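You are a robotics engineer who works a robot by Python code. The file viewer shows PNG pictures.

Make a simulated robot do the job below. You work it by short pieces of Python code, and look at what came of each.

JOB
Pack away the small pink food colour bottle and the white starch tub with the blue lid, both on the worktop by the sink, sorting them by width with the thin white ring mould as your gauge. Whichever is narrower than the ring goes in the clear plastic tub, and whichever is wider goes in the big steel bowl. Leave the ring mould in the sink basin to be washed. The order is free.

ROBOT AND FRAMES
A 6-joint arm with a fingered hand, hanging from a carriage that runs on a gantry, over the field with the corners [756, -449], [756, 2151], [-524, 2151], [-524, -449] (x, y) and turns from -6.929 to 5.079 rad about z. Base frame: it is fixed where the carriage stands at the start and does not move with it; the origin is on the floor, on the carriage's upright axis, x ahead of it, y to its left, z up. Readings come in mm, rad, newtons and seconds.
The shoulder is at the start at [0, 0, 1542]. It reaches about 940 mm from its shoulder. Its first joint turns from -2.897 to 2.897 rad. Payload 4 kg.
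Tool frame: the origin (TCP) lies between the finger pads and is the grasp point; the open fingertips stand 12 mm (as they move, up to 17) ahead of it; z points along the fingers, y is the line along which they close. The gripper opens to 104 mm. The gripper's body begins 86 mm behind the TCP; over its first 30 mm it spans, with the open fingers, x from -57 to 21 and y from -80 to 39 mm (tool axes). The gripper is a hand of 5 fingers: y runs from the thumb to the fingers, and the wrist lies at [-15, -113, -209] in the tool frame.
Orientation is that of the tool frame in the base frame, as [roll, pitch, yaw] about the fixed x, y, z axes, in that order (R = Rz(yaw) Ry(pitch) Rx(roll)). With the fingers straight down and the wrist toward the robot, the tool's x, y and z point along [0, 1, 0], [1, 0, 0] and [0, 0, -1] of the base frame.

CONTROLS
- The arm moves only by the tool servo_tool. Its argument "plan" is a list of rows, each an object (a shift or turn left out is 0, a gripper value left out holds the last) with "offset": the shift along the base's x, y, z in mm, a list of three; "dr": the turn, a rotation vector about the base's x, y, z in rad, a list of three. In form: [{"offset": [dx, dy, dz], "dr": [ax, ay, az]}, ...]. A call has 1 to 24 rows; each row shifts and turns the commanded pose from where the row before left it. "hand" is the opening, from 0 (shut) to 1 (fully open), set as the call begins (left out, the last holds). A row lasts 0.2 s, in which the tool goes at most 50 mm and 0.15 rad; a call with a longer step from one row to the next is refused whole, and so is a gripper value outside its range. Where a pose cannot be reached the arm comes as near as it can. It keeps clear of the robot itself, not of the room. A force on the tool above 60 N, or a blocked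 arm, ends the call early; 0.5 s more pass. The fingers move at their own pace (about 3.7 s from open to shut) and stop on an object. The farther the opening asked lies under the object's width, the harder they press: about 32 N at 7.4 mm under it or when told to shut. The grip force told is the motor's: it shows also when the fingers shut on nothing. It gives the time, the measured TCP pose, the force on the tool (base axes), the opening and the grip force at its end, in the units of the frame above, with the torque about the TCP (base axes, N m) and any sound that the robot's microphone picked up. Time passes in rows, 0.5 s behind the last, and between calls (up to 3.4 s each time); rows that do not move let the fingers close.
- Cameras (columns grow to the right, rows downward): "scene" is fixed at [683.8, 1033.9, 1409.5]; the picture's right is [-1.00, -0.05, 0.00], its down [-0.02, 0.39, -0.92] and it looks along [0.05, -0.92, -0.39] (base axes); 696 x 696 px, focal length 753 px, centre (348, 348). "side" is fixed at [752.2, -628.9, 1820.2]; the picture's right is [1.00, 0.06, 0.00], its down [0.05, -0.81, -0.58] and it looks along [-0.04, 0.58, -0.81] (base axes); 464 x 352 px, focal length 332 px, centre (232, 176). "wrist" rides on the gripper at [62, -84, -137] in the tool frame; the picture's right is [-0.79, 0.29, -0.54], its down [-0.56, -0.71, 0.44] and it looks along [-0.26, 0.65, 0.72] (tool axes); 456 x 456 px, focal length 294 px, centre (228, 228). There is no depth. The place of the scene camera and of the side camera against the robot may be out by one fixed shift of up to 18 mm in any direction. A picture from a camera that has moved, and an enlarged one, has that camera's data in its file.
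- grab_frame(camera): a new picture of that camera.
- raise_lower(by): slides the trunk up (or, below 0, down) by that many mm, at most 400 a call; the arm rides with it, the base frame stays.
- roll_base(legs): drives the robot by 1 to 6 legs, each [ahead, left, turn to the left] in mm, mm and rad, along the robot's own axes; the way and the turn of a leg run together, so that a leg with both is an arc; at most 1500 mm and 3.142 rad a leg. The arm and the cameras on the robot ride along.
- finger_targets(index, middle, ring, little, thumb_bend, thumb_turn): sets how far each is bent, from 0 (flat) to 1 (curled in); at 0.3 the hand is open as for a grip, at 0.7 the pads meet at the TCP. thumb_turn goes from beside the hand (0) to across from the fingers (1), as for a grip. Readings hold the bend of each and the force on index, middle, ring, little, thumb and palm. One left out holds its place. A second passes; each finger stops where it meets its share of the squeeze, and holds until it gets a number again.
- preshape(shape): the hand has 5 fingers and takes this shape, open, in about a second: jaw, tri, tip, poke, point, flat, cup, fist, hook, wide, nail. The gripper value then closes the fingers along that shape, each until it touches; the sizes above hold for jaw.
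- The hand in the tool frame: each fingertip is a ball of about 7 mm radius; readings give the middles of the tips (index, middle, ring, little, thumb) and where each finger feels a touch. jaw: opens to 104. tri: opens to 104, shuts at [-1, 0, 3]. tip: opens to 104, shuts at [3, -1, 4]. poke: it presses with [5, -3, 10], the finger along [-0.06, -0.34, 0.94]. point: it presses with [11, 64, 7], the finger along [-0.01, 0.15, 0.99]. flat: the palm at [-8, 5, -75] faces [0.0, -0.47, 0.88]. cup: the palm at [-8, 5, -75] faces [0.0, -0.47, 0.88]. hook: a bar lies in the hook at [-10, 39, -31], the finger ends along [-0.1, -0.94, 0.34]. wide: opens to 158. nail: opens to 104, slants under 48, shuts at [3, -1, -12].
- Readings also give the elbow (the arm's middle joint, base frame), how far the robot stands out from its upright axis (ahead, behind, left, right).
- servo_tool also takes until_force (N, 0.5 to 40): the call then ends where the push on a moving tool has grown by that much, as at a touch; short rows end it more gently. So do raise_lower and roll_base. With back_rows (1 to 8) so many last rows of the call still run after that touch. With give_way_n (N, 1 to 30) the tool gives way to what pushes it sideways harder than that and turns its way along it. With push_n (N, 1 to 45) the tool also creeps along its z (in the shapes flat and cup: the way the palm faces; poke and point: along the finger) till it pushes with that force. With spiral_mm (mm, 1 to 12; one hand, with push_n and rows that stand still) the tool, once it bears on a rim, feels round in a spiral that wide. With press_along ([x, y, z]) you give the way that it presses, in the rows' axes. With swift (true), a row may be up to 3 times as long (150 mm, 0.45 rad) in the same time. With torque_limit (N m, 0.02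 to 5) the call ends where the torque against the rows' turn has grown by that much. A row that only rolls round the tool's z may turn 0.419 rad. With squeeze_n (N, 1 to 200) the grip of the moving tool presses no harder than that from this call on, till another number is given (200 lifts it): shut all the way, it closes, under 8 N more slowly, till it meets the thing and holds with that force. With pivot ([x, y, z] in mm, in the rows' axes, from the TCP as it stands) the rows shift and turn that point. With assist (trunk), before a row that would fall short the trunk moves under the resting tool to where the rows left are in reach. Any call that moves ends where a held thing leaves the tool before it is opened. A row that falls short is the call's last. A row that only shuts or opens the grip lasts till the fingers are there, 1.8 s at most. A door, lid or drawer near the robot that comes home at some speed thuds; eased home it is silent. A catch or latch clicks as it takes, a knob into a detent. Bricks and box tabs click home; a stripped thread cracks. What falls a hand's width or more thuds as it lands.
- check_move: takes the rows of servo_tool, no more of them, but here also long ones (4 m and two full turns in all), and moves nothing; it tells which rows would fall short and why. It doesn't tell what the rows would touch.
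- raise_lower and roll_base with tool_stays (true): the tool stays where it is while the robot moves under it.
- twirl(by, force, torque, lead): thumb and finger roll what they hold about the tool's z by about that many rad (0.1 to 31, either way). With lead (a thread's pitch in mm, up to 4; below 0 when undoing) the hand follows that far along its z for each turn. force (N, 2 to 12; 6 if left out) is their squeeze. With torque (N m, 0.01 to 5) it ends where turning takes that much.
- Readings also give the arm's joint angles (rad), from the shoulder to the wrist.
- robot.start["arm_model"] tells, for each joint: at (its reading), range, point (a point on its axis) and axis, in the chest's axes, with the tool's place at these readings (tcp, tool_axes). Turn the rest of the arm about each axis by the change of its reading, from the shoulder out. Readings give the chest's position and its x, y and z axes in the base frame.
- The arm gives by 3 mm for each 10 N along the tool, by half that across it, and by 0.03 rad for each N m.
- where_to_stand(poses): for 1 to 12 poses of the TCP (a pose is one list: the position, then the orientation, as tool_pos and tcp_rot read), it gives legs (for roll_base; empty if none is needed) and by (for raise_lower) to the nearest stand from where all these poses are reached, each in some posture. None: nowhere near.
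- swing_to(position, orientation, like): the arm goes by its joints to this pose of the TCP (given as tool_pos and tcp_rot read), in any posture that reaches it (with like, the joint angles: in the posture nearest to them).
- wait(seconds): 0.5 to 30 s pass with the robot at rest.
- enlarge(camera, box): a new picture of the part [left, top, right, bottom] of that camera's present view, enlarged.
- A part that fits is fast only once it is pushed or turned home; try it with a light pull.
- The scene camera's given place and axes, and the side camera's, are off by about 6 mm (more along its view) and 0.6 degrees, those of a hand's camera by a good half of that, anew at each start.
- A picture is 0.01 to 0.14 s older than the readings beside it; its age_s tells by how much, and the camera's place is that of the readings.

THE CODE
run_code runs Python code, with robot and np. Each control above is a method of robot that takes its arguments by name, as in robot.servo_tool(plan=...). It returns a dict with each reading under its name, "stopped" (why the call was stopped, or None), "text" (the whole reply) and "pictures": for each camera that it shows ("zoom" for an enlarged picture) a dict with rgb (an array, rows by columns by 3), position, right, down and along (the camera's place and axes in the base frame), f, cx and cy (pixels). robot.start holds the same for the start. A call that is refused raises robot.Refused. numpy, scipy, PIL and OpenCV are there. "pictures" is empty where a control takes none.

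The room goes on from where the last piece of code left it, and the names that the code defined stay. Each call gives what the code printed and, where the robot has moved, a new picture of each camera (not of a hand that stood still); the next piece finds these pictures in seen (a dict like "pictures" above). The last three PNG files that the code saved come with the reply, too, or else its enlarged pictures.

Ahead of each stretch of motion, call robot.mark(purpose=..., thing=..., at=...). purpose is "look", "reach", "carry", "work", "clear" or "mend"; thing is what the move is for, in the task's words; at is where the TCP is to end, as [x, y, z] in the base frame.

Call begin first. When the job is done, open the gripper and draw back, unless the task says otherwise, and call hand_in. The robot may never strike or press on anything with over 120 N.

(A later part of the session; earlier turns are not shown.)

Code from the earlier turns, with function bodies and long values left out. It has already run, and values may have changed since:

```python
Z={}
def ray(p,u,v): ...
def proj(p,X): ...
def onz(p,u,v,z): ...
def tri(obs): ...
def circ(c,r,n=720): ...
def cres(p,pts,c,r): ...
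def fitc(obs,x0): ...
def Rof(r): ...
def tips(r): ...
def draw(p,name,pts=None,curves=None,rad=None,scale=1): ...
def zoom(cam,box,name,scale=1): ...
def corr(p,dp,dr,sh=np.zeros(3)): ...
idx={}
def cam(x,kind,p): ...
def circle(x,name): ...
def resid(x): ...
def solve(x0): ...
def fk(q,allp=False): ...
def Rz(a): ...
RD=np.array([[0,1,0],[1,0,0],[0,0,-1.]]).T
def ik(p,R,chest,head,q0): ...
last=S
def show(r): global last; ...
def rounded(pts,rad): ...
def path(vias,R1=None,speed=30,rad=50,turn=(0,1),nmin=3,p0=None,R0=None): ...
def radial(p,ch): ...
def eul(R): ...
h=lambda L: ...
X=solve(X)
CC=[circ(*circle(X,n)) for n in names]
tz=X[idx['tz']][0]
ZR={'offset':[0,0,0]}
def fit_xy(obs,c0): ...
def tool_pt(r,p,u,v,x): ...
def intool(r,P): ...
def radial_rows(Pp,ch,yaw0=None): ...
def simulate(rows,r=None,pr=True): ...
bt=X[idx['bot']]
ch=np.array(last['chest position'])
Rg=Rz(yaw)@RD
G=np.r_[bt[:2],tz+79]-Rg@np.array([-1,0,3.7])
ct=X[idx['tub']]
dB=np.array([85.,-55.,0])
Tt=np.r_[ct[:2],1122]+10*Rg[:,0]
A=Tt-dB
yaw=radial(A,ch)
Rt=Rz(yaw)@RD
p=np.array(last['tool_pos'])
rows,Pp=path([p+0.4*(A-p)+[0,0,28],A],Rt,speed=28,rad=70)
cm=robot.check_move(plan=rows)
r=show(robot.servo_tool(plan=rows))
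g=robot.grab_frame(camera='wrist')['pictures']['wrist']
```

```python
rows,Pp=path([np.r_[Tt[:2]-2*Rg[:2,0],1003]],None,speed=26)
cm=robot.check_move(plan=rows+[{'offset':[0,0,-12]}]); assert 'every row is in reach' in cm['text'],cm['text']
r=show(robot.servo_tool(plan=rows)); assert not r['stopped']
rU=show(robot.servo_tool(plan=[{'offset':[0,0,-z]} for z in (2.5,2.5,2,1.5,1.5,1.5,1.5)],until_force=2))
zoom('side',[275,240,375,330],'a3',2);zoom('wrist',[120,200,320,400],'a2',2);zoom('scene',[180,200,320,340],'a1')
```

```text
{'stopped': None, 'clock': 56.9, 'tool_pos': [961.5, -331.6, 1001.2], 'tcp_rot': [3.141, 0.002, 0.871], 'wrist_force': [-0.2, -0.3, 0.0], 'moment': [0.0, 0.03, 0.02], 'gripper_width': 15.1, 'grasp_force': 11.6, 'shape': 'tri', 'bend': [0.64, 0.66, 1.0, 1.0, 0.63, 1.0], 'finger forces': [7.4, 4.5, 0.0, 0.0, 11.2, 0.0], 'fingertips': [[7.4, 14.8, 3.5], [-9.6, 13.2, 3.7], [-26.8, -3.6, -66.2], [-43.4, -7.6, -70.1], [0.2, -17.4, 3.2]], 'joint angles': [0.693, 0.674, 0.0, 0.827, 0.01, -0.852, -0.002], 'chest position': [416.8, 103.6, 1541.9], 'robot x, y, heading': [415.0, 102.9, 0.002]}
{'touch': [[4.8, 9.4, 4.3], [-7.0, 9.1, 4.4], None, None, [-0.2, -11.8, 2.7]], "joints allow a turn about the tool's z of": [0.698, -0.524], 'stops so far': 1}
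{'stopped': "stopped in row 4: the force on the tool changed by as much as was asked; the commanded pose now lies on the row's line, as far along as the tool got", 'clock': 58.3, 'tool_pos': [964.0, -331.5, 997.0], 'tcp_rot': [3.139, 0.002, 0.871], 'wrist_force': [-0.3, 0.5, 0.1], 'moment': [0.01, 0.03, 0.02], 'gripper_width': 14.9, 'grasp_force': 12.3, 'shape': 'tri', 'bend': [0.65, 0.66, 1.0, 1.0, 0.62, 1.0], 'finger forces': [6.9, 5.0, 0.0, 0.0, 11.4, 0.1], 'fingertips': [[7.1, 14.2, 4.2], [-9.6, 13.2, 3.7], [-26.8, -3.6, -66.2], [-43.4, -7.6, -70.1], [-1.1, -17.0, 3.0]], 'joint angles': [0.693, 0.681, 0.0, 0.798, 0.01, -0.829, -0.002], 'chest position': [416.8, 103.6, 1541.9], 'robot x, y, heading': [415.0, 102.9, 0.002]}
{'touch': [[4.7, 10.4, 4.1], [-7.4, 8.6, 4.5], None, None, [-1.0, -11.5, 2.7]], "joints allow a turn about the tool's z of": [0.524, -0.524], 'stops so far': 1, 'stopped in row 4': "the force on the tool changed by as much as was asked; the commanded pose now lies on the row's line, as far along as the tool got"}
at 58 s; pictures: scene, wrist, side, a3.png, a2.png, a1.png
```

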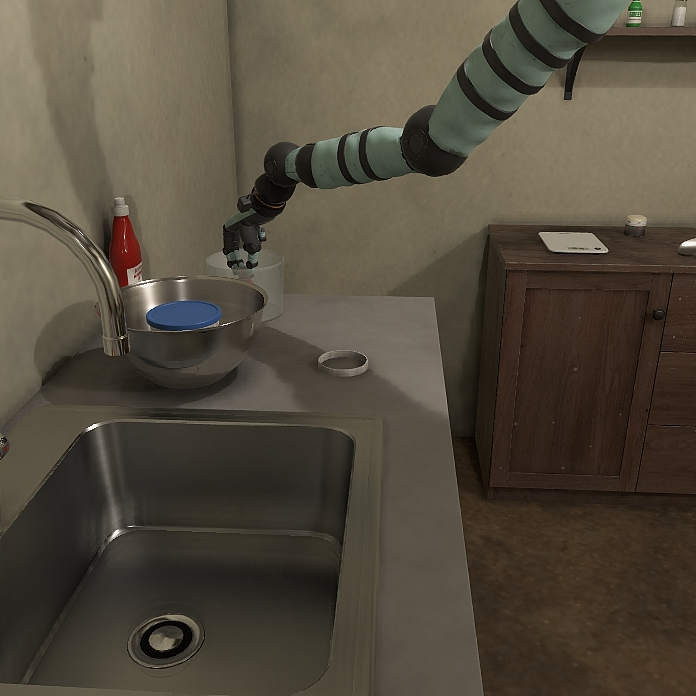

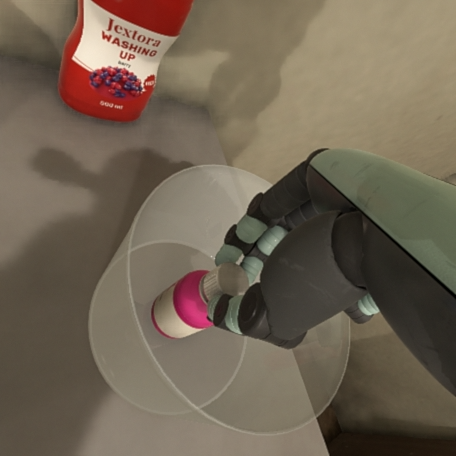

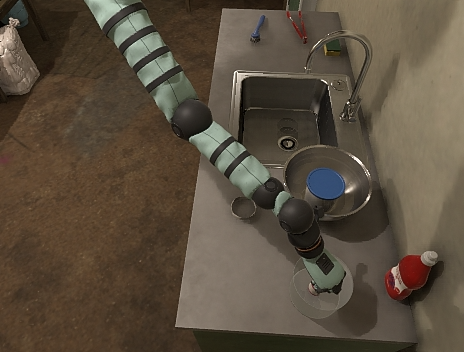

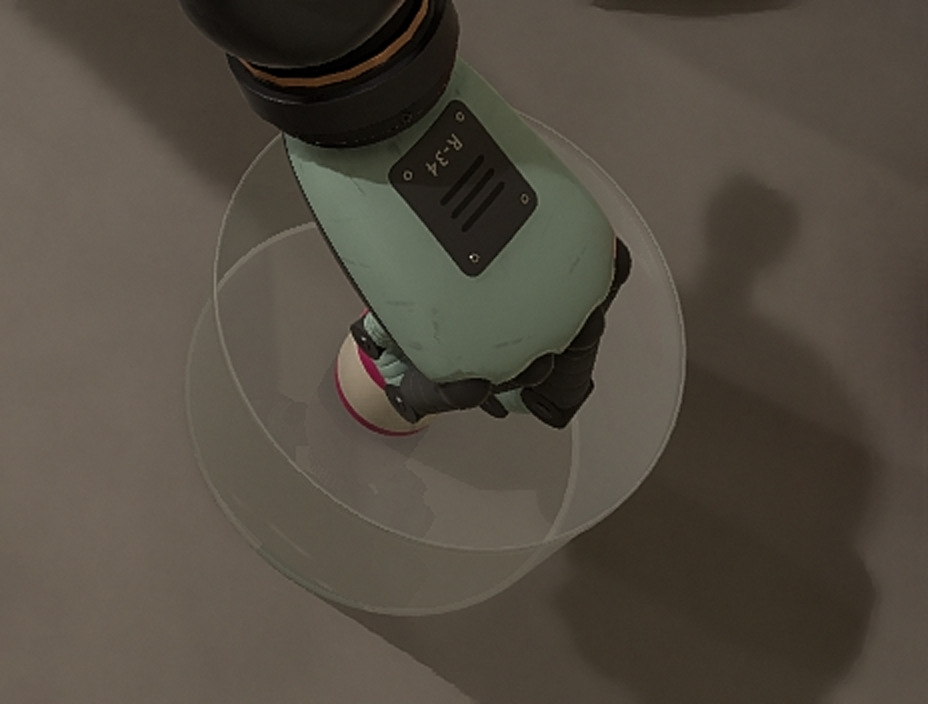

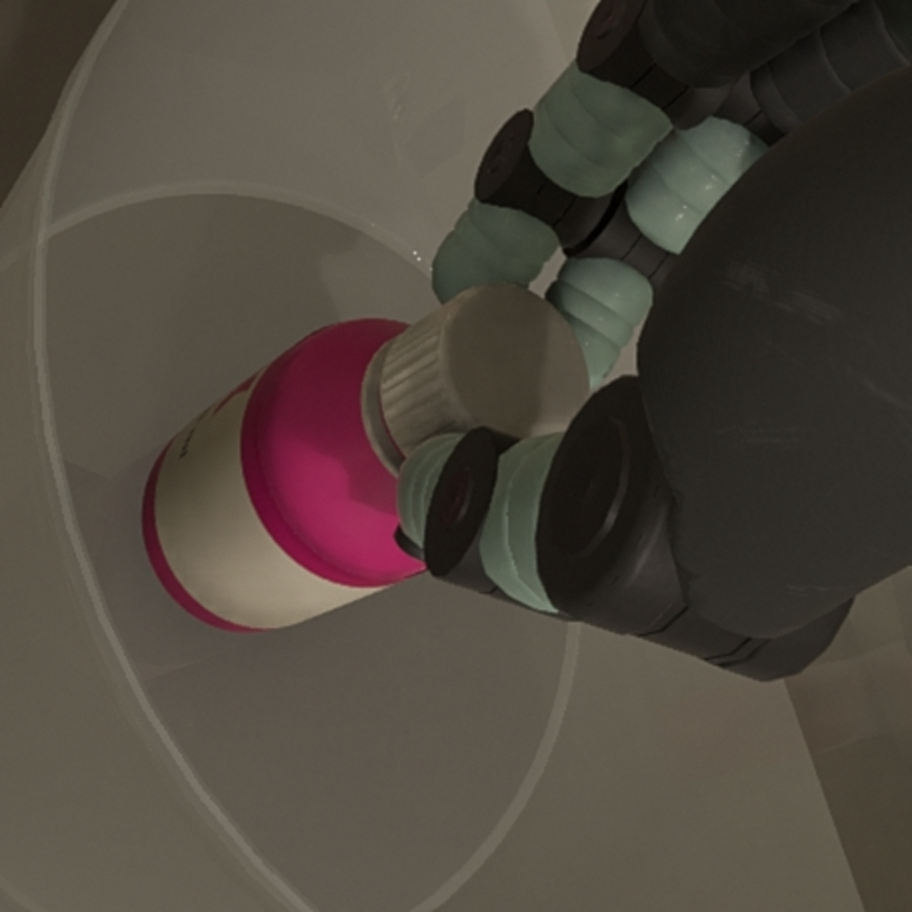

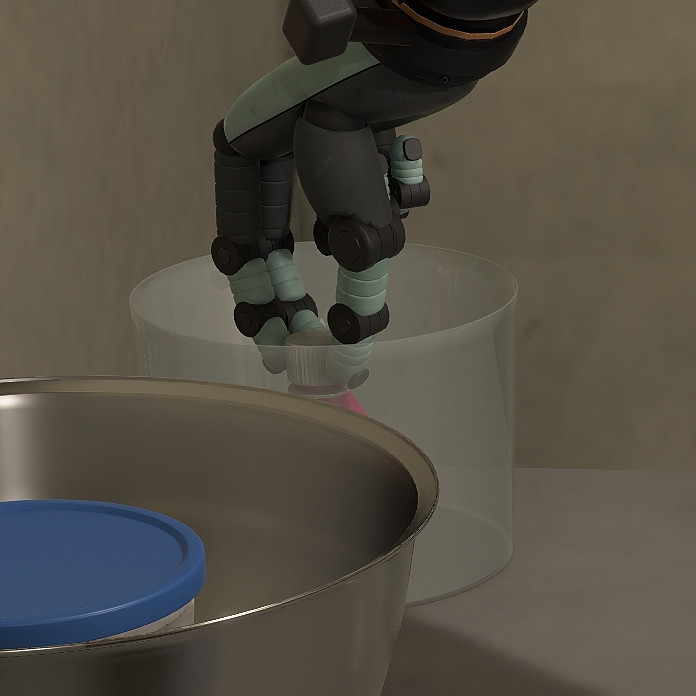

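```python
p=np.array(last['tool_pos']); ch=np.array(last['chest position'])
robot.mark(purpose='clear',thing='small pink food colour bottle',at=[float(p[0]),float(p[1]),1040.])
r=show(robot.servo_tool(plan=[ZR],hand=0.42))
assert r['gripper_width']>34 and max(r['finger forces'])<0.6
rg=X[idx['ring']]
c,res=fit_xy([('wrist',Z['r1'],tz+rg[3],rg[2],h([(105,75),(290,118),(420,230),(476,410),(428,630),(290,815)])),('scene',Z['t2'],tz+rg[3],rg[2],[(139,556),(524,555),(333,481),(333,632)])],rg[:2]); print(c,res)
rc=c; yaw=radial(rc,ch); Rg=Rz(yaw)@RD
G=np.r_[rc,tz+11.3]+0.5*Rg[:,0]
robot.mark(purpose='reach',thing='thin white ring mould',at=[float(v) for v in G])
rows,Pp=path([np.r_[p[:2],1072],[850,-200,1066],np.r_[G[:2],1000],np.r_[G[:2],944]],Rg,speed=34,rad=[42,60,40],turn=(0.15,0.85))
simulate(rows)
cm=robot.check_move(plan=rows); assert 'every row is in reach' in cm['text'],cm['text']
rV=show(robot.servo_tool(plan=rows,hand=0.95))
zoom('scene',[285,285,401,401],'a1');zoom('wrist',[90,180,330,420],'a2',2);zoom('side',[275,240,375,330],'a3',2)
draw(cam(X,'scene',Z['a1']),'a1',tips(rV),rad=7,curves=CC[:2]);draw(cam(X,'wrist',Z['a2']),'a2',tips(rV),rad=7,curves=CC[:2],scale=2)
print(intool(rV,np.r_[rc,tz]))
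```

```text
{'stopped': None, 'clock': 60.0, 'tool_pos': [964.0, -331.4, 996.8], 'tcp_rot': [3.139, 0.002, 0.871], 'wrist_force': [0.4, 0.0, -0.1], 'moment': [0.01, -0.02, 0.01], 'gripper_width': 42.5, 'grasp_force': 0.0, 'shape': 'tri', 'bend': [0.53, 0.53, 0.95, 0.96, 0.54, 1.0], 'finger forces': [0.1, 0.0, 0.1, 0.0, 0.0, 0.0], 'fingertips': [[8.2, 28.4, 3.7], [-9.7, 28.7, 4.2], [-26.1, -7.6, -56.0], [-41.9, -9.0, -62.3], [-1.3, -29.3, 3.1]], 'joint angles': [0.693, 0.681, 0.0, 0.798, 0.01, -0.827, -0.002], 'chest position': [416.8, 103.6, 1541.9], 'robot x, y, heading': [415.0, 102.9, 0.002]}
{'mean force': [0.06, -0.08, 0.1], "joints allow a turn about the tool's z of": [0.524, -0.524], 'stops so far': 1}
[753.836 -87.677] [-0.042 -0.316 -0.314  0.055  0.523 -0.102  0.56  -0.049 -0.132 -0.415]
[ 964. -331. 1001.] [ 0.69  0.68  0.    0.82  0.01 -0.85 -0.  ] 0.0
[ 964. -331. 1015.] [ 0.69  0.67  0.    0.88  0.01 -0.9  -0.  ] 0.0
[ 964. -331. 1035.] [ 0.69  0.66  0.    0.96  0.01 -0.97 -0.  ] 0.0
[ 958. -324. 1060.] [ 0.69  0.62  0.    1.1   0.02 -1.07 -0.01] 0.0
[ 940. -304. 1071.] [ 0.68  0.54  0.    1.27  0.01 -1.16 -0.01] 0.0
[ 920. -280. 1070.] [ 0.68  0.45  0.    1.42 -0.01 -1.22  0.  ] 0.0
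[ 899. -257. 1069.] [ 0.67  0.37  0.    1.54 -0.03 -1.26  0.01] 0.0
[ 879. -233. 1067.] [ 0.67  0.29  0.    1.66 -0.06 -1.3   0.03] 0.0
[ 858. -210. 1063.] [ 0.66  0.21  0.    1.76 -0.09 -1.32  0.05] 0.0
[ 839. -186. 1055.] [ 0.66  0.13  0.    1.84 -0.11 -1.32  0.07] 0.0
[ 819. -164. 1045.] [ 0.65  0.05  0.    1.9  -0.11 -1.31  0.07] 0.0
[ 801. -142. 1032.] [ 0.63 -0.03  0.    1.95 -0.1  -1.28  0.05] 0.0
[ 782. -121. 1019.] [ 0.61 -0.11  0.    2.   -0.07 -1.24  0.04] 0.0
[ 766. -101. 1004.] [ 0.58 -0.18  0.    2.02 -0.05 -1.19  0.02] 0.0
[756. -90. 982.] [ 0.56 -0.23  0.    1.99 -0.   -1.11  0.  ] 0.0
[754. -87. 962.] [ 0.55 -0.24  0.    1.93  0.   -1.05 -0.  ] 0.0
[754. -87. 949.] [ 0.55 -0.24  0.    1.89  0.   -1.01 -0.  ] 0.0
[754. -87. 944.] [ 0.55 -0.24  0.    1.88  0.   -1.   -0.  ] 0.0
{'stopped': None, 'clock': 64.1, 'tool_pos': [751.9, -87.2, 944.7], 'tcp_rot': [3.141, 0.003, 1.014], 'wrist_force': [-0.2, 0.3, 0.2], 'moment': [0.02, 0.0, -0.01], 'gripper_width': 96.5, 'grasp_force': 0.0, 'shape': 'tri', 'bend': [0.32, 0.32, 0.95, 0.96, 0.34, 0.98], 'finger forces': [0.0, 0.0, 0.0, 0.1, 0.1, 0.1], 'fingertips': [[11.0, 55.6, 3.7], [-10.2, 56.2, 3.1], [-26.1, -7.6, -56.0], [-42.5, -9.5, -62.2], [0.1, -57.3, 1.8]], 'joint angles': [0.555, -0.239, 0.0, 1.883, 0.003, -0.997, -0.003], 'chest position': [416.8, 103.6, 1541.9], 'robot x, y, heading': [415.0, 102.9, 0.002]}
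{"joints allow a turn about the tool's z of": [0.698, -0.873], 'stops so far': 1}
[ 0.721  1.875 34.312]
at 64 s; pictures: scene, wrist, side, a3.png, a1.png, a2.png
```

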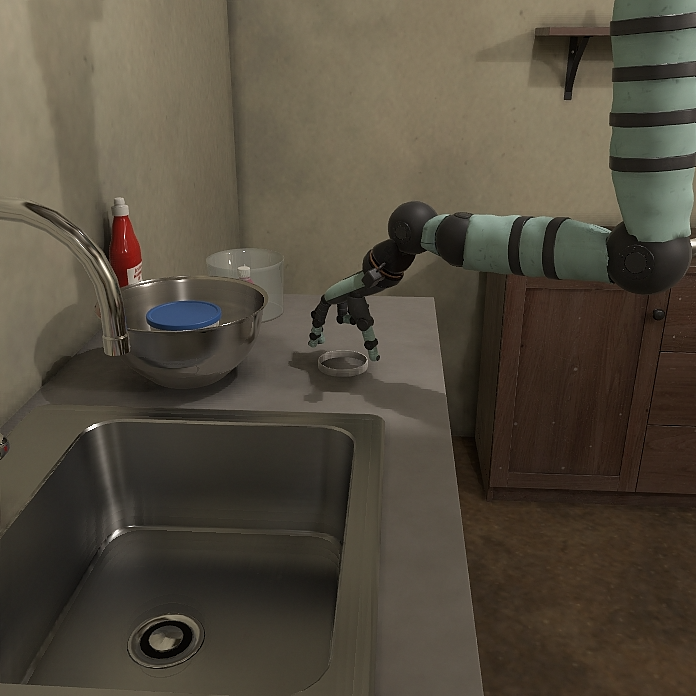

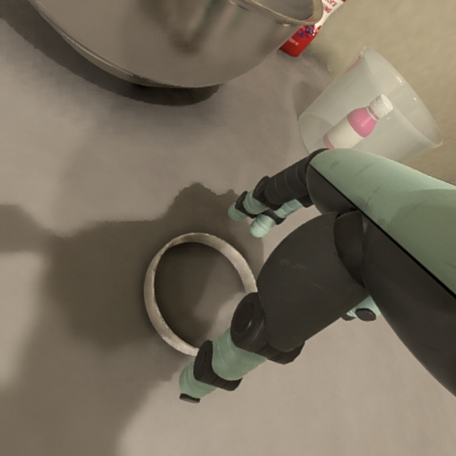

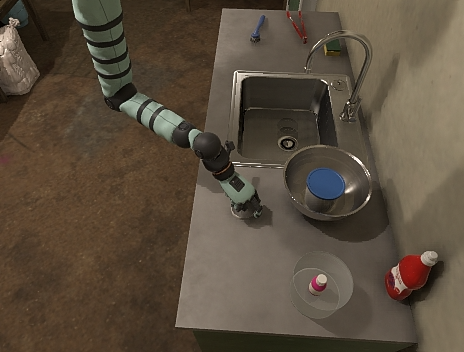

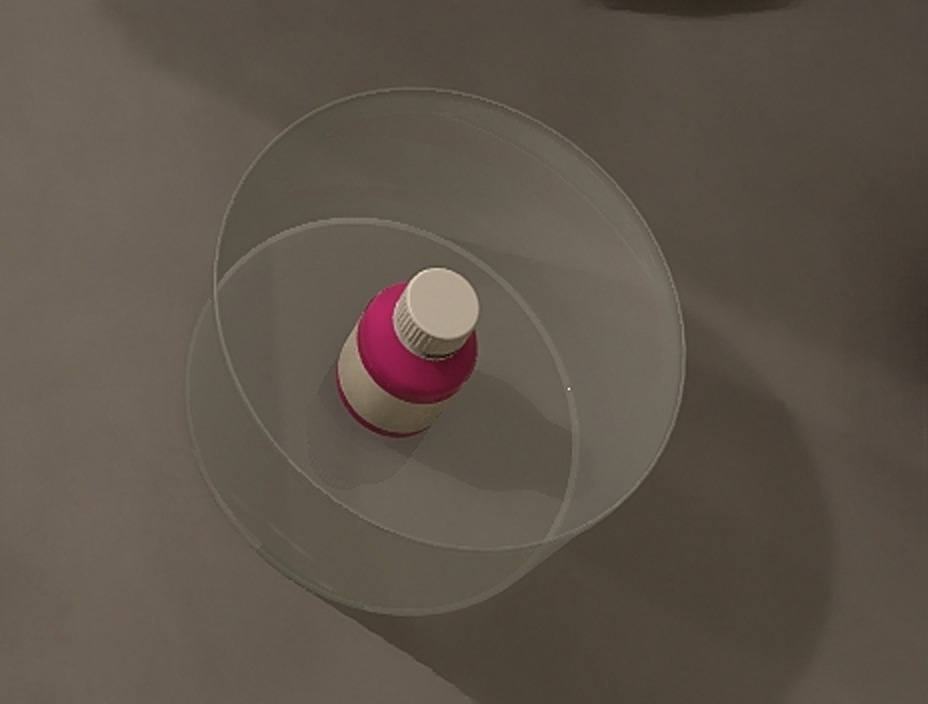

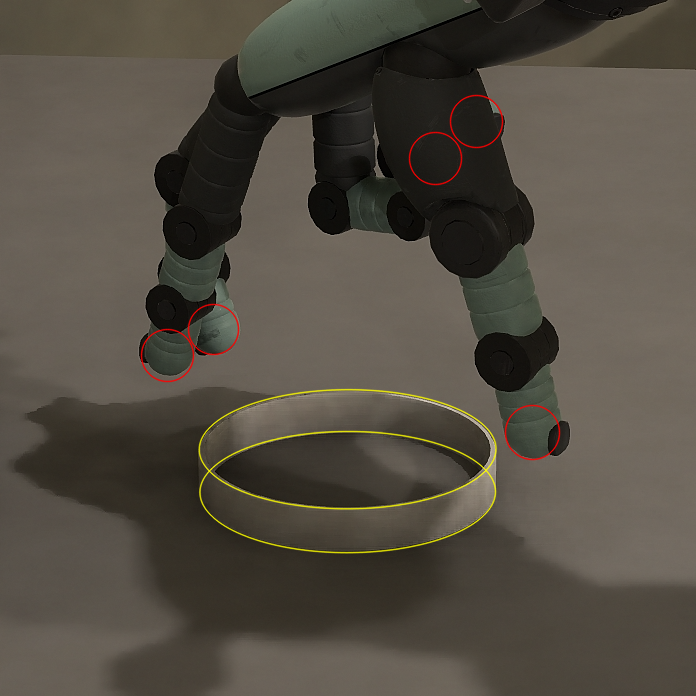

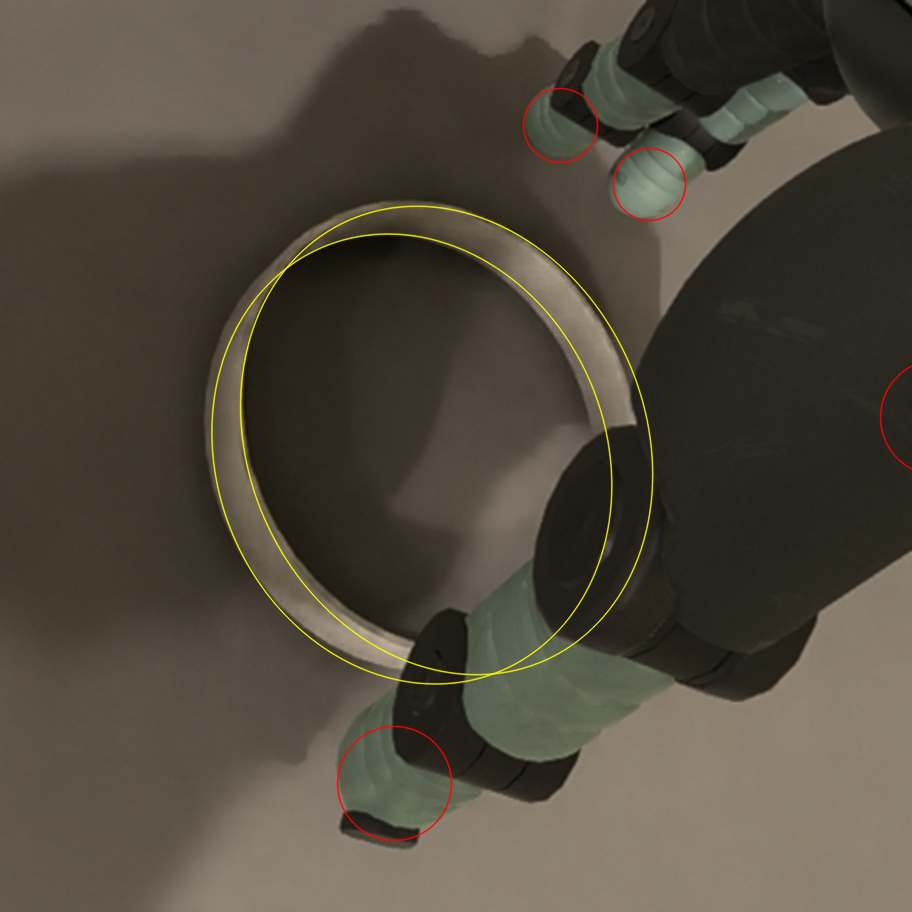

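```python
p=np.array(last['tool_pos']); R=Rof(last)
G=p+1.8*R[:,0]+2.4*R[:,1]; G[2]=920.8
rows,Pp=path([G],None,speed=5)
r=show(robot.servo_tool(plan=rows,until_force=2))
assert r['tool_pos'][2]<923.5
rW=show(robot.servo_tool(plan=[ZR]*2,hand=0.66,squeeze_n=6))
zoom('scene',[285,295,401,411],'a1');zoom('wrist',[90,180,330,420],'a2',2)
```

```text
{'stopped': "stopped in row 7: the force on the tool changed by as much as was asked; the commanded pose now lies on the row's line, as far along as the tool got", 'clock': 66.2, 'tool_pos': [755.9, -89.2, 921.5], 'tcp_rot': [3.139, 0.003, 1.014], 'wrist_force': [0.2, 0.4, 0.8], 'moment': [-0.01, -0.03, 0.0], 'gripper_width': 96.0, 'grasp_force': 0.0, 'shape': 'tri', 'bend': [0.32, 0.32, 0.95, 0.96, 0.34, 0.98], 'finger forces': [0.0, 0.5, 0.0, 0.0, 0.0, 0.0], 'fingertips': [[11.0, 55.6, 3.7], [-10.2, 56.2, 3.1], [-26.1, -7.6, -56.0], [-42.5, -9.5, -62.2], [0.1, -57.3, 1.8]], 'joint angles': [0.55, -0.227, 0.0, 1.801, 0.01, -0.929, -0.003], 'chest position': [416.8, 103.6, 1541.9], 'robot x, y, heading': [415.0, 102.9, 0.002]}
{'touch': [None, [-8.6, 59.2, 11.8], None, None, None], "joints allow a turn about the tool's z of": [0.873, -0.873], 'stops so far': 1, 'stopped in row 7': "the force on the tool changed by as much as was asked; the commanded pose now lies on the row's line, as far along as the tool got"}
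{'stopped': None, 'clock': 67.7, 'tool_pos': [755.6, -88.8, 921.7], 'tcp_rot': [3.141, 0.003, 1.014], 'wrist_force': [0.4, 0.2, -0.2], 'moment': [-0.02, -0.02, -0.02], 'gripper_width': 77.4, 'grasp_force': 5.9, 'shape': 'tri', 'bend': [0.39, 0.4, 0.99, 1.0, 0.41, 0.99], 'finger forces': [1.9, 3.0, 0.0, 0.0, 4.4, 0.1], 'fingertips': [[10.0, 46.2, 4.5], [-9.9, 45.4, 3.5], [-26.0, -7.1, -60.7], [-42.0, -10.1, -67.1], [0.3, -45.0, 3.3]], 'joint angles': [0.55, -0.227, 0.0, 1.805, 0.01, -0.93, -0.003], 'chest position': [416.8, 103.6, 1541.9], 'robot x, y, heading': [415.0, 102.9, 0.002]}
{'mean force': [0.06, -0.15, 0.57], 'touch': [[9.3, 41.0, 4.2], [-8.3, 41.2, 5.2], None, None, [0.9, -39.5, 4.1]], "joints allow a turn about the tool's z of": [0.873, -0.873], 'stops so far': 1}
at 68 s; pictures: scene, wrist, side, a1.png, a2.png
```

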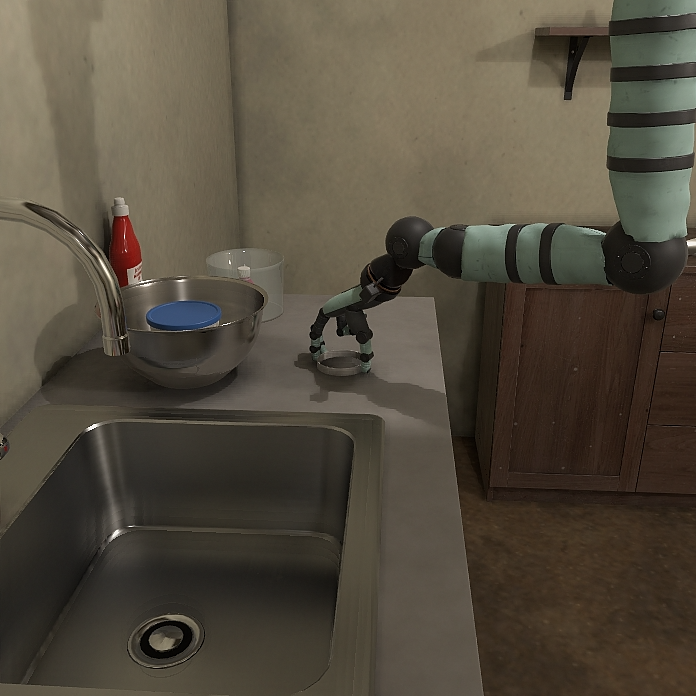

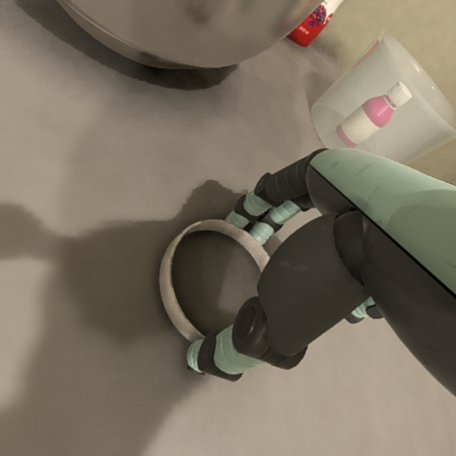

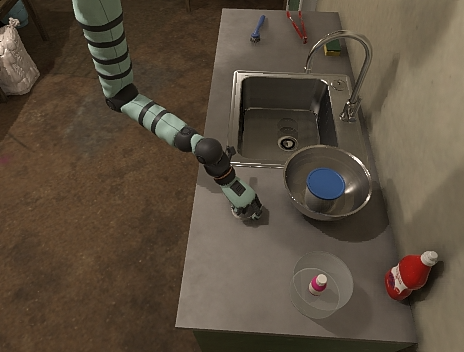

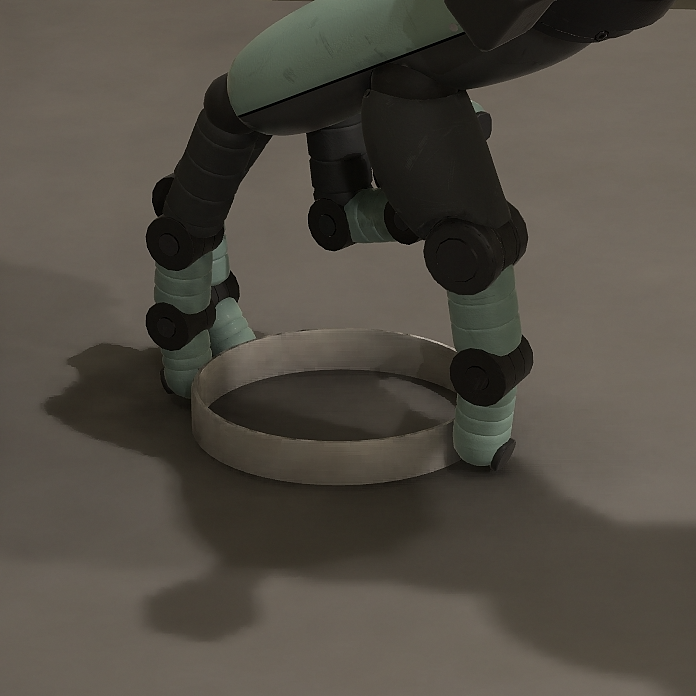

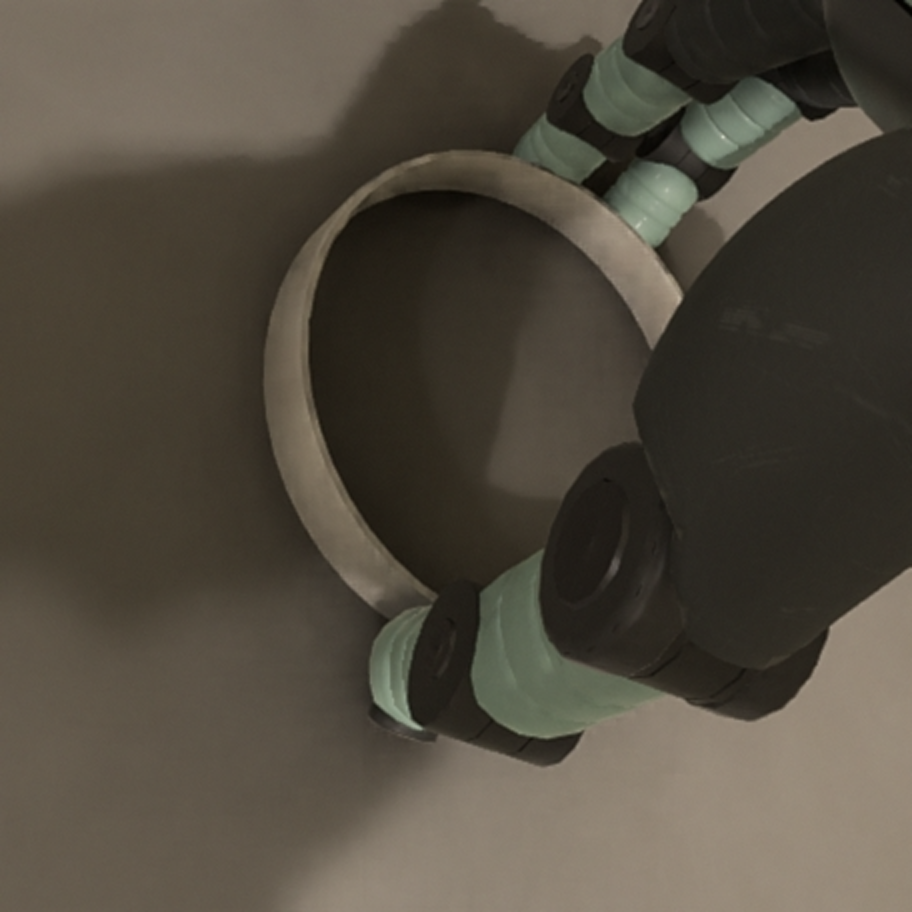

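```python
p=np.array(last['tool_pos']); ch=np.array(last['chest position'])
K=np.array([878.,246.,778.])
robot.mark(purpose='carry',thing='thin white ring mould',at=[878.,246.,759.])
_,Pp=path([np.r_[p[:2],968],np.r_[K[:2],968],K],speed=30,rad=[36,80])
rows,ys=radial_rows(Pp,ch,last['tcp_rot'][2]-np.pi/2); simulate(rows)
cm=robot.check_move(plan=rows); assert 'every row is in reach' in cm['text'],cm['text']
rX=show(robot.servo_tool(plan=rows))
zoom('scene',[130,460,330,660],'a1');zoom('side',[220,80,340,175],'a3',2)
```

```text
[756. -89. 925.] [ 0.55 -0.23  0.    1.81  0.01 -0.94 -0.01] 0.0
[756. -89. 934.] [ 0.55 -0.23  0.    1.84  0.01 -0.97 -0.01] 0.0
[757. -86. 949.] [ 0.54 -0.23  0.    1.89  0.01 -1.01 -0.01] 0.0
[761. -74. 964.] [ 0.51 -0.24  0.    1.94  0.01 -1.06 -0.01] 0.0
[769. -52. 968.] [ 0.45 -0.25  0.    1.96  0.01 -1.07 -0.01] 0.0
[779. -26. 968.] [ 0.38 -0.25  0.    1.96  0.01 -1.07 -0.01] 0.0
[788.   1. 968.] [ 0.3  -0.24  0.    1.96  0.01 -1.07 -0.01] 0.0
[798.  28. 968.] [ 0.23 -0.23  0.    1.95  0.01 -1.07 -0.01] 0.0
[809.  56. 968.] [ 0.15 -0.22  0.    1.94  0.01 -1.07 -0.01] 0.0
[819.  83. 968.] [ 0.08 -0.2   0.    1.92  0.01 -1.07 -0.01] 0.0
[829. 111. 968.] [ 0.01 -0.17  0.    1.9   0.01 -1.08 -0.01] 0.0
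[839. 138. 968.] [-0.05 -0.14  0.    1.87  0.01 -1.08 -0.01] 0.0
[849. 166. 968.] [-0.11 -0.11  0.    1.84  0.01 -1.08 -0.01] 0.0
[859. 193. 966.] [-0.17 -0.07  0.    1.79  0.01 -1.07 -0.01] 0.0
[868. 218. 955.] [-0.22 -0.03  0.    1.72  0.01 -1.04 -0.01] 0.0
[875. 237. 934.] [-0.26 -0.    0.    1.62  0.01 -0.97 -0.01] 0.0
[878. 245. 906.] [-0.27  0.02  0.    1.51  0.01 -0.88 -0.  ] 0.0
[878. 246. 877.] [-0.27  0.04  0.    1.39  0.01 -0.79 -0.  ] 0.0
[878. 246. 850.] [-0.27  0.06  0.    1.28  0.01 -0.7  -0.  ] 0.0
[878. 246. 826.] [-0.27  0.09  0.    1.16  0.01 -0.61 -0.  ] 0.0
[878. 246. 806.] [-0.27  0.12  0.    1.05  0.   -0.53 -0.  ] 0.0
[878. 246. 791.] [-0.27  0.15  0.    0.96  0.   -0.47 -0.  ] 0.0
[878. 246. 781.] [-0.27  0.17  0.    0.9   0.   -0.43 -0.  ] 0.0
[878. 246. 778.] [-0.27  0.18  0.    0.88  0.   -0.41 -0.  ] 0.0
{'stopped': None, 'clock': 73.0, 'tool_pos': [878.6, 246.7, 778.7], 'tcp_rot': [3.138, 0.006, 1.837], 'wrist_force': [0.1, 0.2, 0.3], 'moment': [0.0, 0.03, -0.04], 'gripper_width': 77.8, 'grasp_force': 6.2, 'shape': 'tri', 'bend': [0.39, 0.4, 1.0, 1.0, 0.41, 0.99], 'finger forces': [2.0, 2.9, 0.0, 0.0, 4.8, 0.0], 'fingertips': [[10.6, 46.6, 3.5], [-9.9, 45.4, 3.5], [-27.7, -4.4, -66.1], [-43.3, -7.2, -70.4], [-0.2, -44.4, 3.5]], 'joint angles': [-0.272, 0.183, 0.0, 0.873, 0.007, -0.408, 0.0], 'chest position': [416.8, 103.6, 1541.9], 'robot x, y, heading': [415.0, 102.9, 0.002]}
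{'touch': [[9.6, 40.0, 3.9], [-7.7, 40.6, 4.3], None, None, [1.0, -39.3, 3.1]], "joints allow a turn about the tool's z of": [0.873, -0.698], 'stops so far': 1}
at 73 s; pictures: scene, wrist, side, a1.png, a3.png
```

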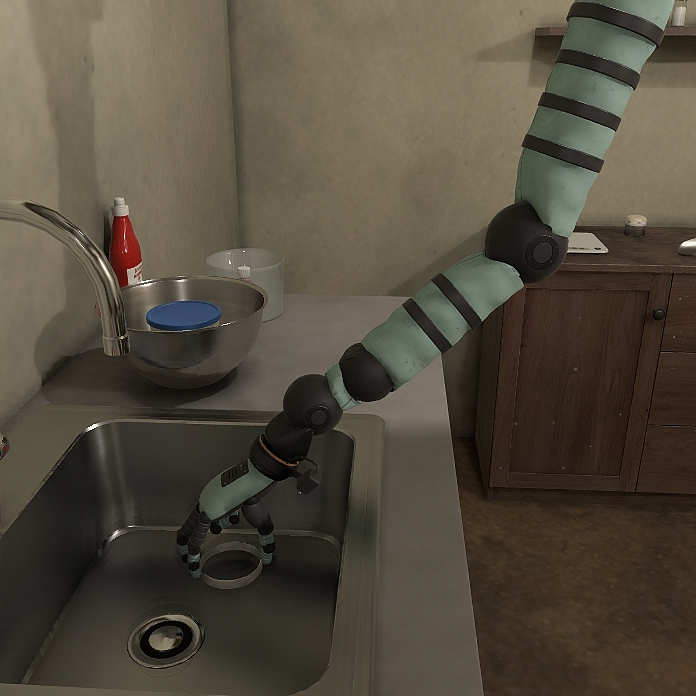

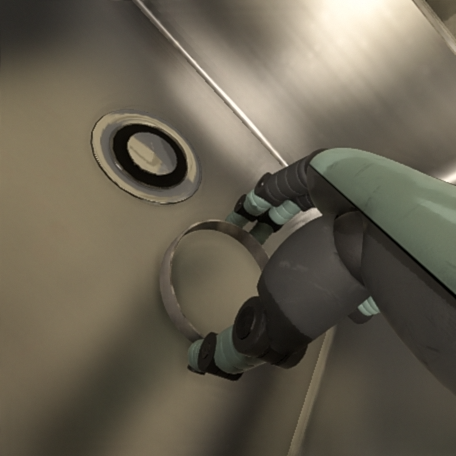

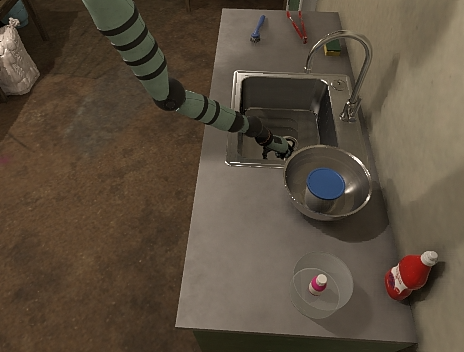

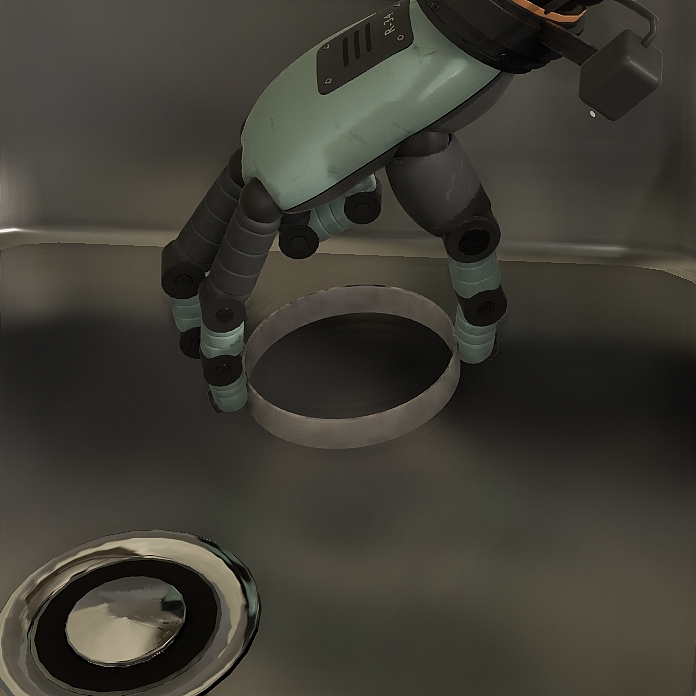

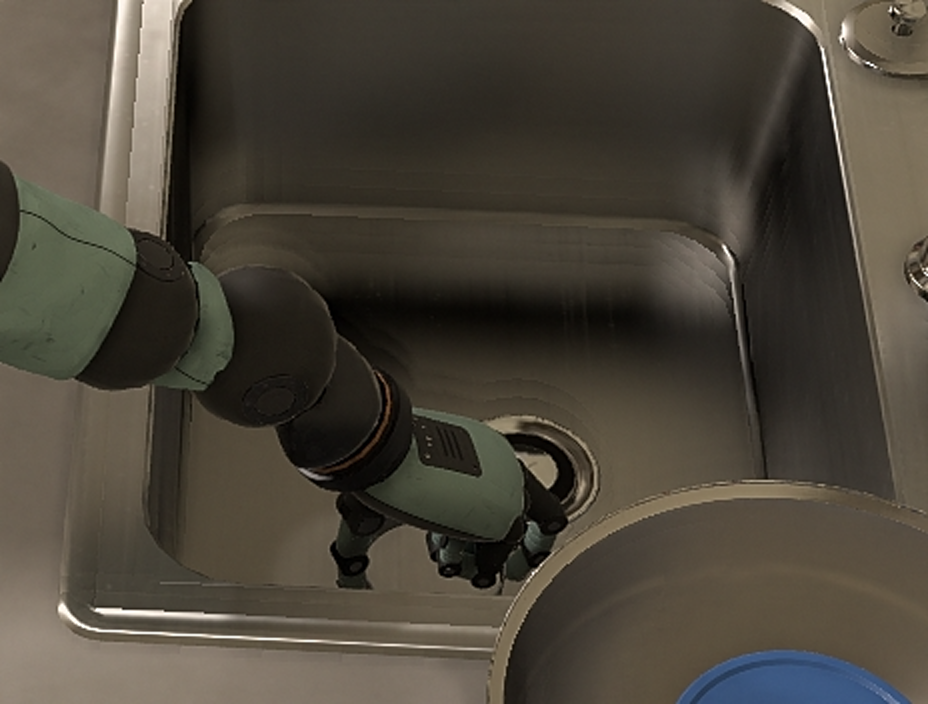

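```python
print(fitc([(cam(X,'wrist',seen['wrist']),[(91,137),(121,112),(202,178),(171,204),(165,124),(115,183)]),(cam(X,'scene',Z['s1']),[(221,610),(357,590),(295,552),(280,648)]),(cam(X,'side',Z['s3']),[(447/2,508/2),(577/2,517/2),(510/2,464/2),(515/2,562/2)])],X[idx['drain']]))
rows=[{'offset':[0,0,-z]} for z in (3,5,5,4,3)+(2,)*7]
cm=robot.check_move(plan=rows); assert 'every row is in reach' in cm['text'],cm['text']
rY=show(robot.servo_tool(plan=rows,until_force=2))
zoom('scene',[130,470,330,670],'a1')
```

```text
(array([935.16 , 348.618, 743.415,  44.826]), np.float64(1.2809168402955884))
{'stopped': "stopped in row 10: the force on the tool changed by as much as was asked; the commanded pose now lies on the row's line, as far along as the tool got", 'clock': 75.5, 'tool_pos': [877.1, 246.7, 752.5], 'tcp_rot': [3.138, 0.006, 1.837], 'wrist_force': [0.0, -0.5, -0.3], 'moment': [-0.04, -0.05, -0.02], 'gripper_width': 77.4, 'grasp_force': 5.9, 'shape': 'tri', 'bend': [0.39, 0.4, 1.0, 1.0, 0.41, 0.99], 'finger forces': [2.1, 3.5, 0.1, 0.1, 4.6, 0.1], 'fingertips': [[9.6, 46.7, 4.6], [-9.9, 45.4, 3.5], [-27.7, -4.4, -66.1], [-43.3, -7.2, -70.4], [0.2, -45.2, 3.6]], 'joint angles': [-0.272, 0.267, 0.0, 0.646, 0.007, -0.264, 0.002], 'chest position': [416.8, 103.6, 1541.9], 'robot x, y, heading': [415.0, 102.9, 0.002]}
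{'touch': [[9.1, 41.0, 4.3], [-8.1, 41.7, 5.8], None, None, [1.4, -38.7, 3.2]], "joints allow a turn about the tool's z of": [0.524, -0.349], 'stops so far': 1, 'stopped in row 10': "the force on the tool changed by as much as was asked; the commanded pose now lies on the row's line, as far along as the tool got"}
at 76 s; pictures: scene, wrist, side, a1.png
```

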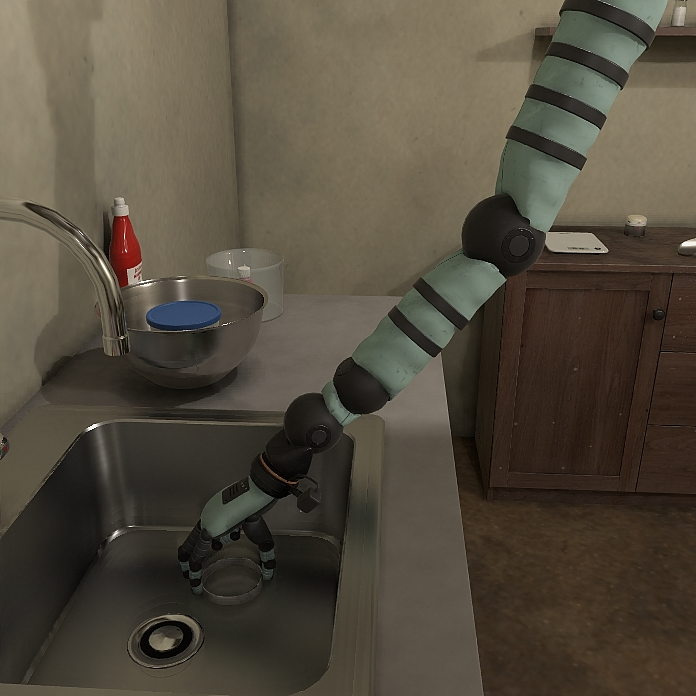

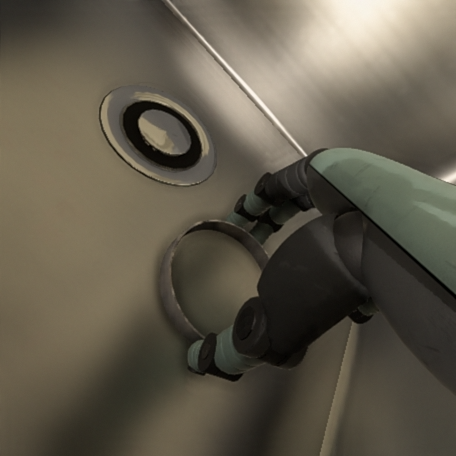

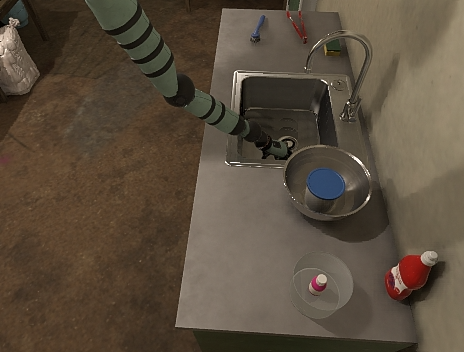

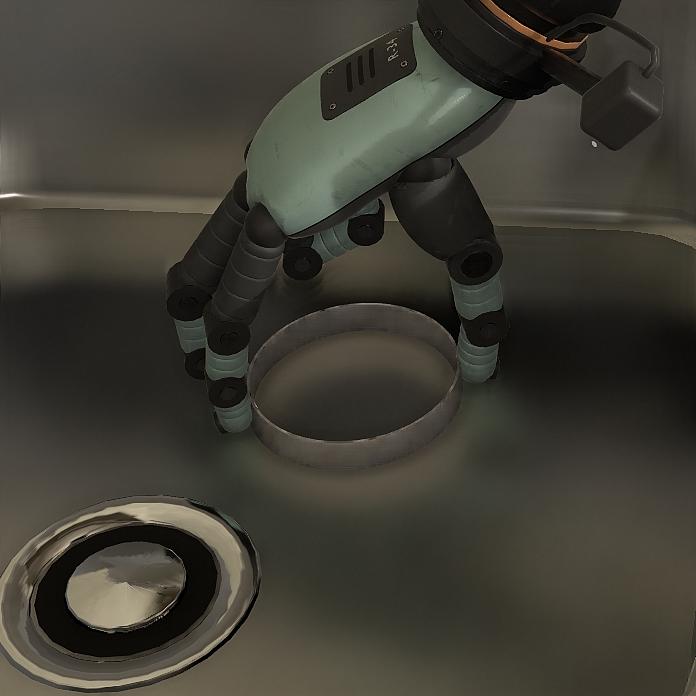

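```python
p=np.array(last['tool_pos'])
E=np.array([740.,208.,1020.])
robot.mark(purpose='clear',thing='thin white ring mould',at=[float(v) for v in E])
r=show(robot.servo_tool(plan=[ZR],hand=1.0))
assert r['gripper_width']>90 and max(r['finger forces'])<1.5
rows,Pp=path([np.r_[p[:2],985],E],None,speed=36,rad=90); simulate(rows)
cm=robot.check_move(plan=rows); assert 'every row is in reach' in cm['text'],cm['text']
rZ=show(robot.servo_tool(plan=rows))
zoom('scene',[90,480,306,696],'f1');zoom('scene',[90,190,300,400],'f2');zoom('side',[255,130,450,330],'f3',2)
draw(cam(X,'scene',Z['f2']),'f2',curves=[CC[7],CC[9]]);draw(cam(X,'side',Z['f3']),'f3',curves=[CC[7],CC[9]],scale=2)
```

```text
{'stopped': None, 'clock': 77.0, 'tool_pos': [877.0, 246.6, 752.5], 'tcp_rot': [3.138, 0.006, 1.837], 'wrist_force': [0.0, -0.2, -0.4], 'moment': [0.0, -0.02, -0.02], 'gripper_width': 103.7, 'grasp_force': 0.0, 'shape': 'tri', 'bend': [0.3, 0.3, 0.96, 0.97, 0.3, 0.98], 'finger forces': [0.0, 0.0, 0.0, 0.1, 0.0, 0.1], 'fingertips': [[10.5, 57.7, 2.9], [-10.5, 60.0, 4.1], [-25.9, -6.8, -55.3], [-41.7, -8.9, -61.3], [-0.1, -59.0, 2.3]], 'joint angles': [-0.272, 0.267, 0.0, 0.644, 0.007, -0.265, 0.002], 'chest position': [416.8, 103.6, 1541.9], 'robot x, y, heading': [415.0, 102.9, 0.002]}
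{'mean force': [-0.2, -0.02, 0.61], "joints allow a turn about the tool's z of": [0.524, -0.349], 'stops so far': 1}
[877. 247. 758.] [-0.28  0.24  0.    0.72  0.01 -0.31  0.  ] 0.0
[877. 247. 776.] [-0.28  0.18  0.    0.86  0.01 -0.4   0.  ] 0.0
[877. 247. 802.] [-0.28  0.13  0.    1.03  0.01 -0.51 -0.  ] 0.0
[877. 247. 833.] [-0.28  0.08  0.    1.2   0.01 -0.63 -0.  ] 0.0
[877. 247. 865.] [-0.28  0.05  0.    1.35  0.02 -0.74 -0.01] 0.0
[877. 247. 897.] [-0.28  0.02  0.    1.47  0.02 -0.85 -0.01] 0.0
[873. 246. 929.] [-0.28  0.    0.    1.6   0.02 -0.95 -0.01] 0.0
[862. 242. 959.] [-0.28 -0.03  0.    1.73  0.03 -1.05 -0.02] 0.0
[841. 237. 983.] [-0.28 -0.09  0.    1.86  0.03 -1.12 -0.02] 0.0
[815. 229. 999.] [-0.29 -0.15  0.    1.97  0.04 -1.17 -0.03] 0.0
[ 786.  221. 1008.] [-0.29 -0.23  0.    2.07  0.05 -1.19 -0.03] 0.0
[ 762.  214. 1014.] [-0.29 -0.3   0.    2.14  0.06 -1.2  -0.04] 0.0
[ 746.  210. 1019.] [-0.3  -0.34  0.    2.19  0.06 -1.2  -0.04] 0.0
[ 740.  208. 1020.] [-0.3  -0.36  0.    2.21  0.07 -1.2  -0.04] 0.0
{'stopped': None, 'clock': 80.2, 'tool_pos': [740.7, 208.9, 1019.7], 'tcp_rot': [3.138, 0.006, 1.837], 'wrist_force': [-0.1, 0.4, 0.5], 'moment': [0.0, 0.03, -0.04], 'gripper_width': 103.7, 'grasp_force': 0.1, 'shape': 'tri', 'bend': [0.3, 0.3, 0.95, 0.96, 0.3, 0.98], 'finger forces': [0.0, 0.0, 0.0, 0.0, 0.0, 0.1], 'fingertips': [[10.5, 57.7, 2.9], [-10.5, 58.7, 4.4], [-25.9, -6.8, -55.3], [-41.7, -8.9, -61.3], [-0.1, -59.0, 2.3]], 'joint angles': [-0.281, -0.358, 0.0, 2.203, 0.031, -1.197, -0.019], 'chest position': [416.9, 103.6, 1541.9], 'robot x, y, heading': [415.0, 102.9, 0.002]}
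{"joints allow a turn about the tool's z of": [0.0, 0.0], 'stops so far': 1}
at 80 s; pictures: scene, wrist, side, f1.png, f2.png, f3.png
```

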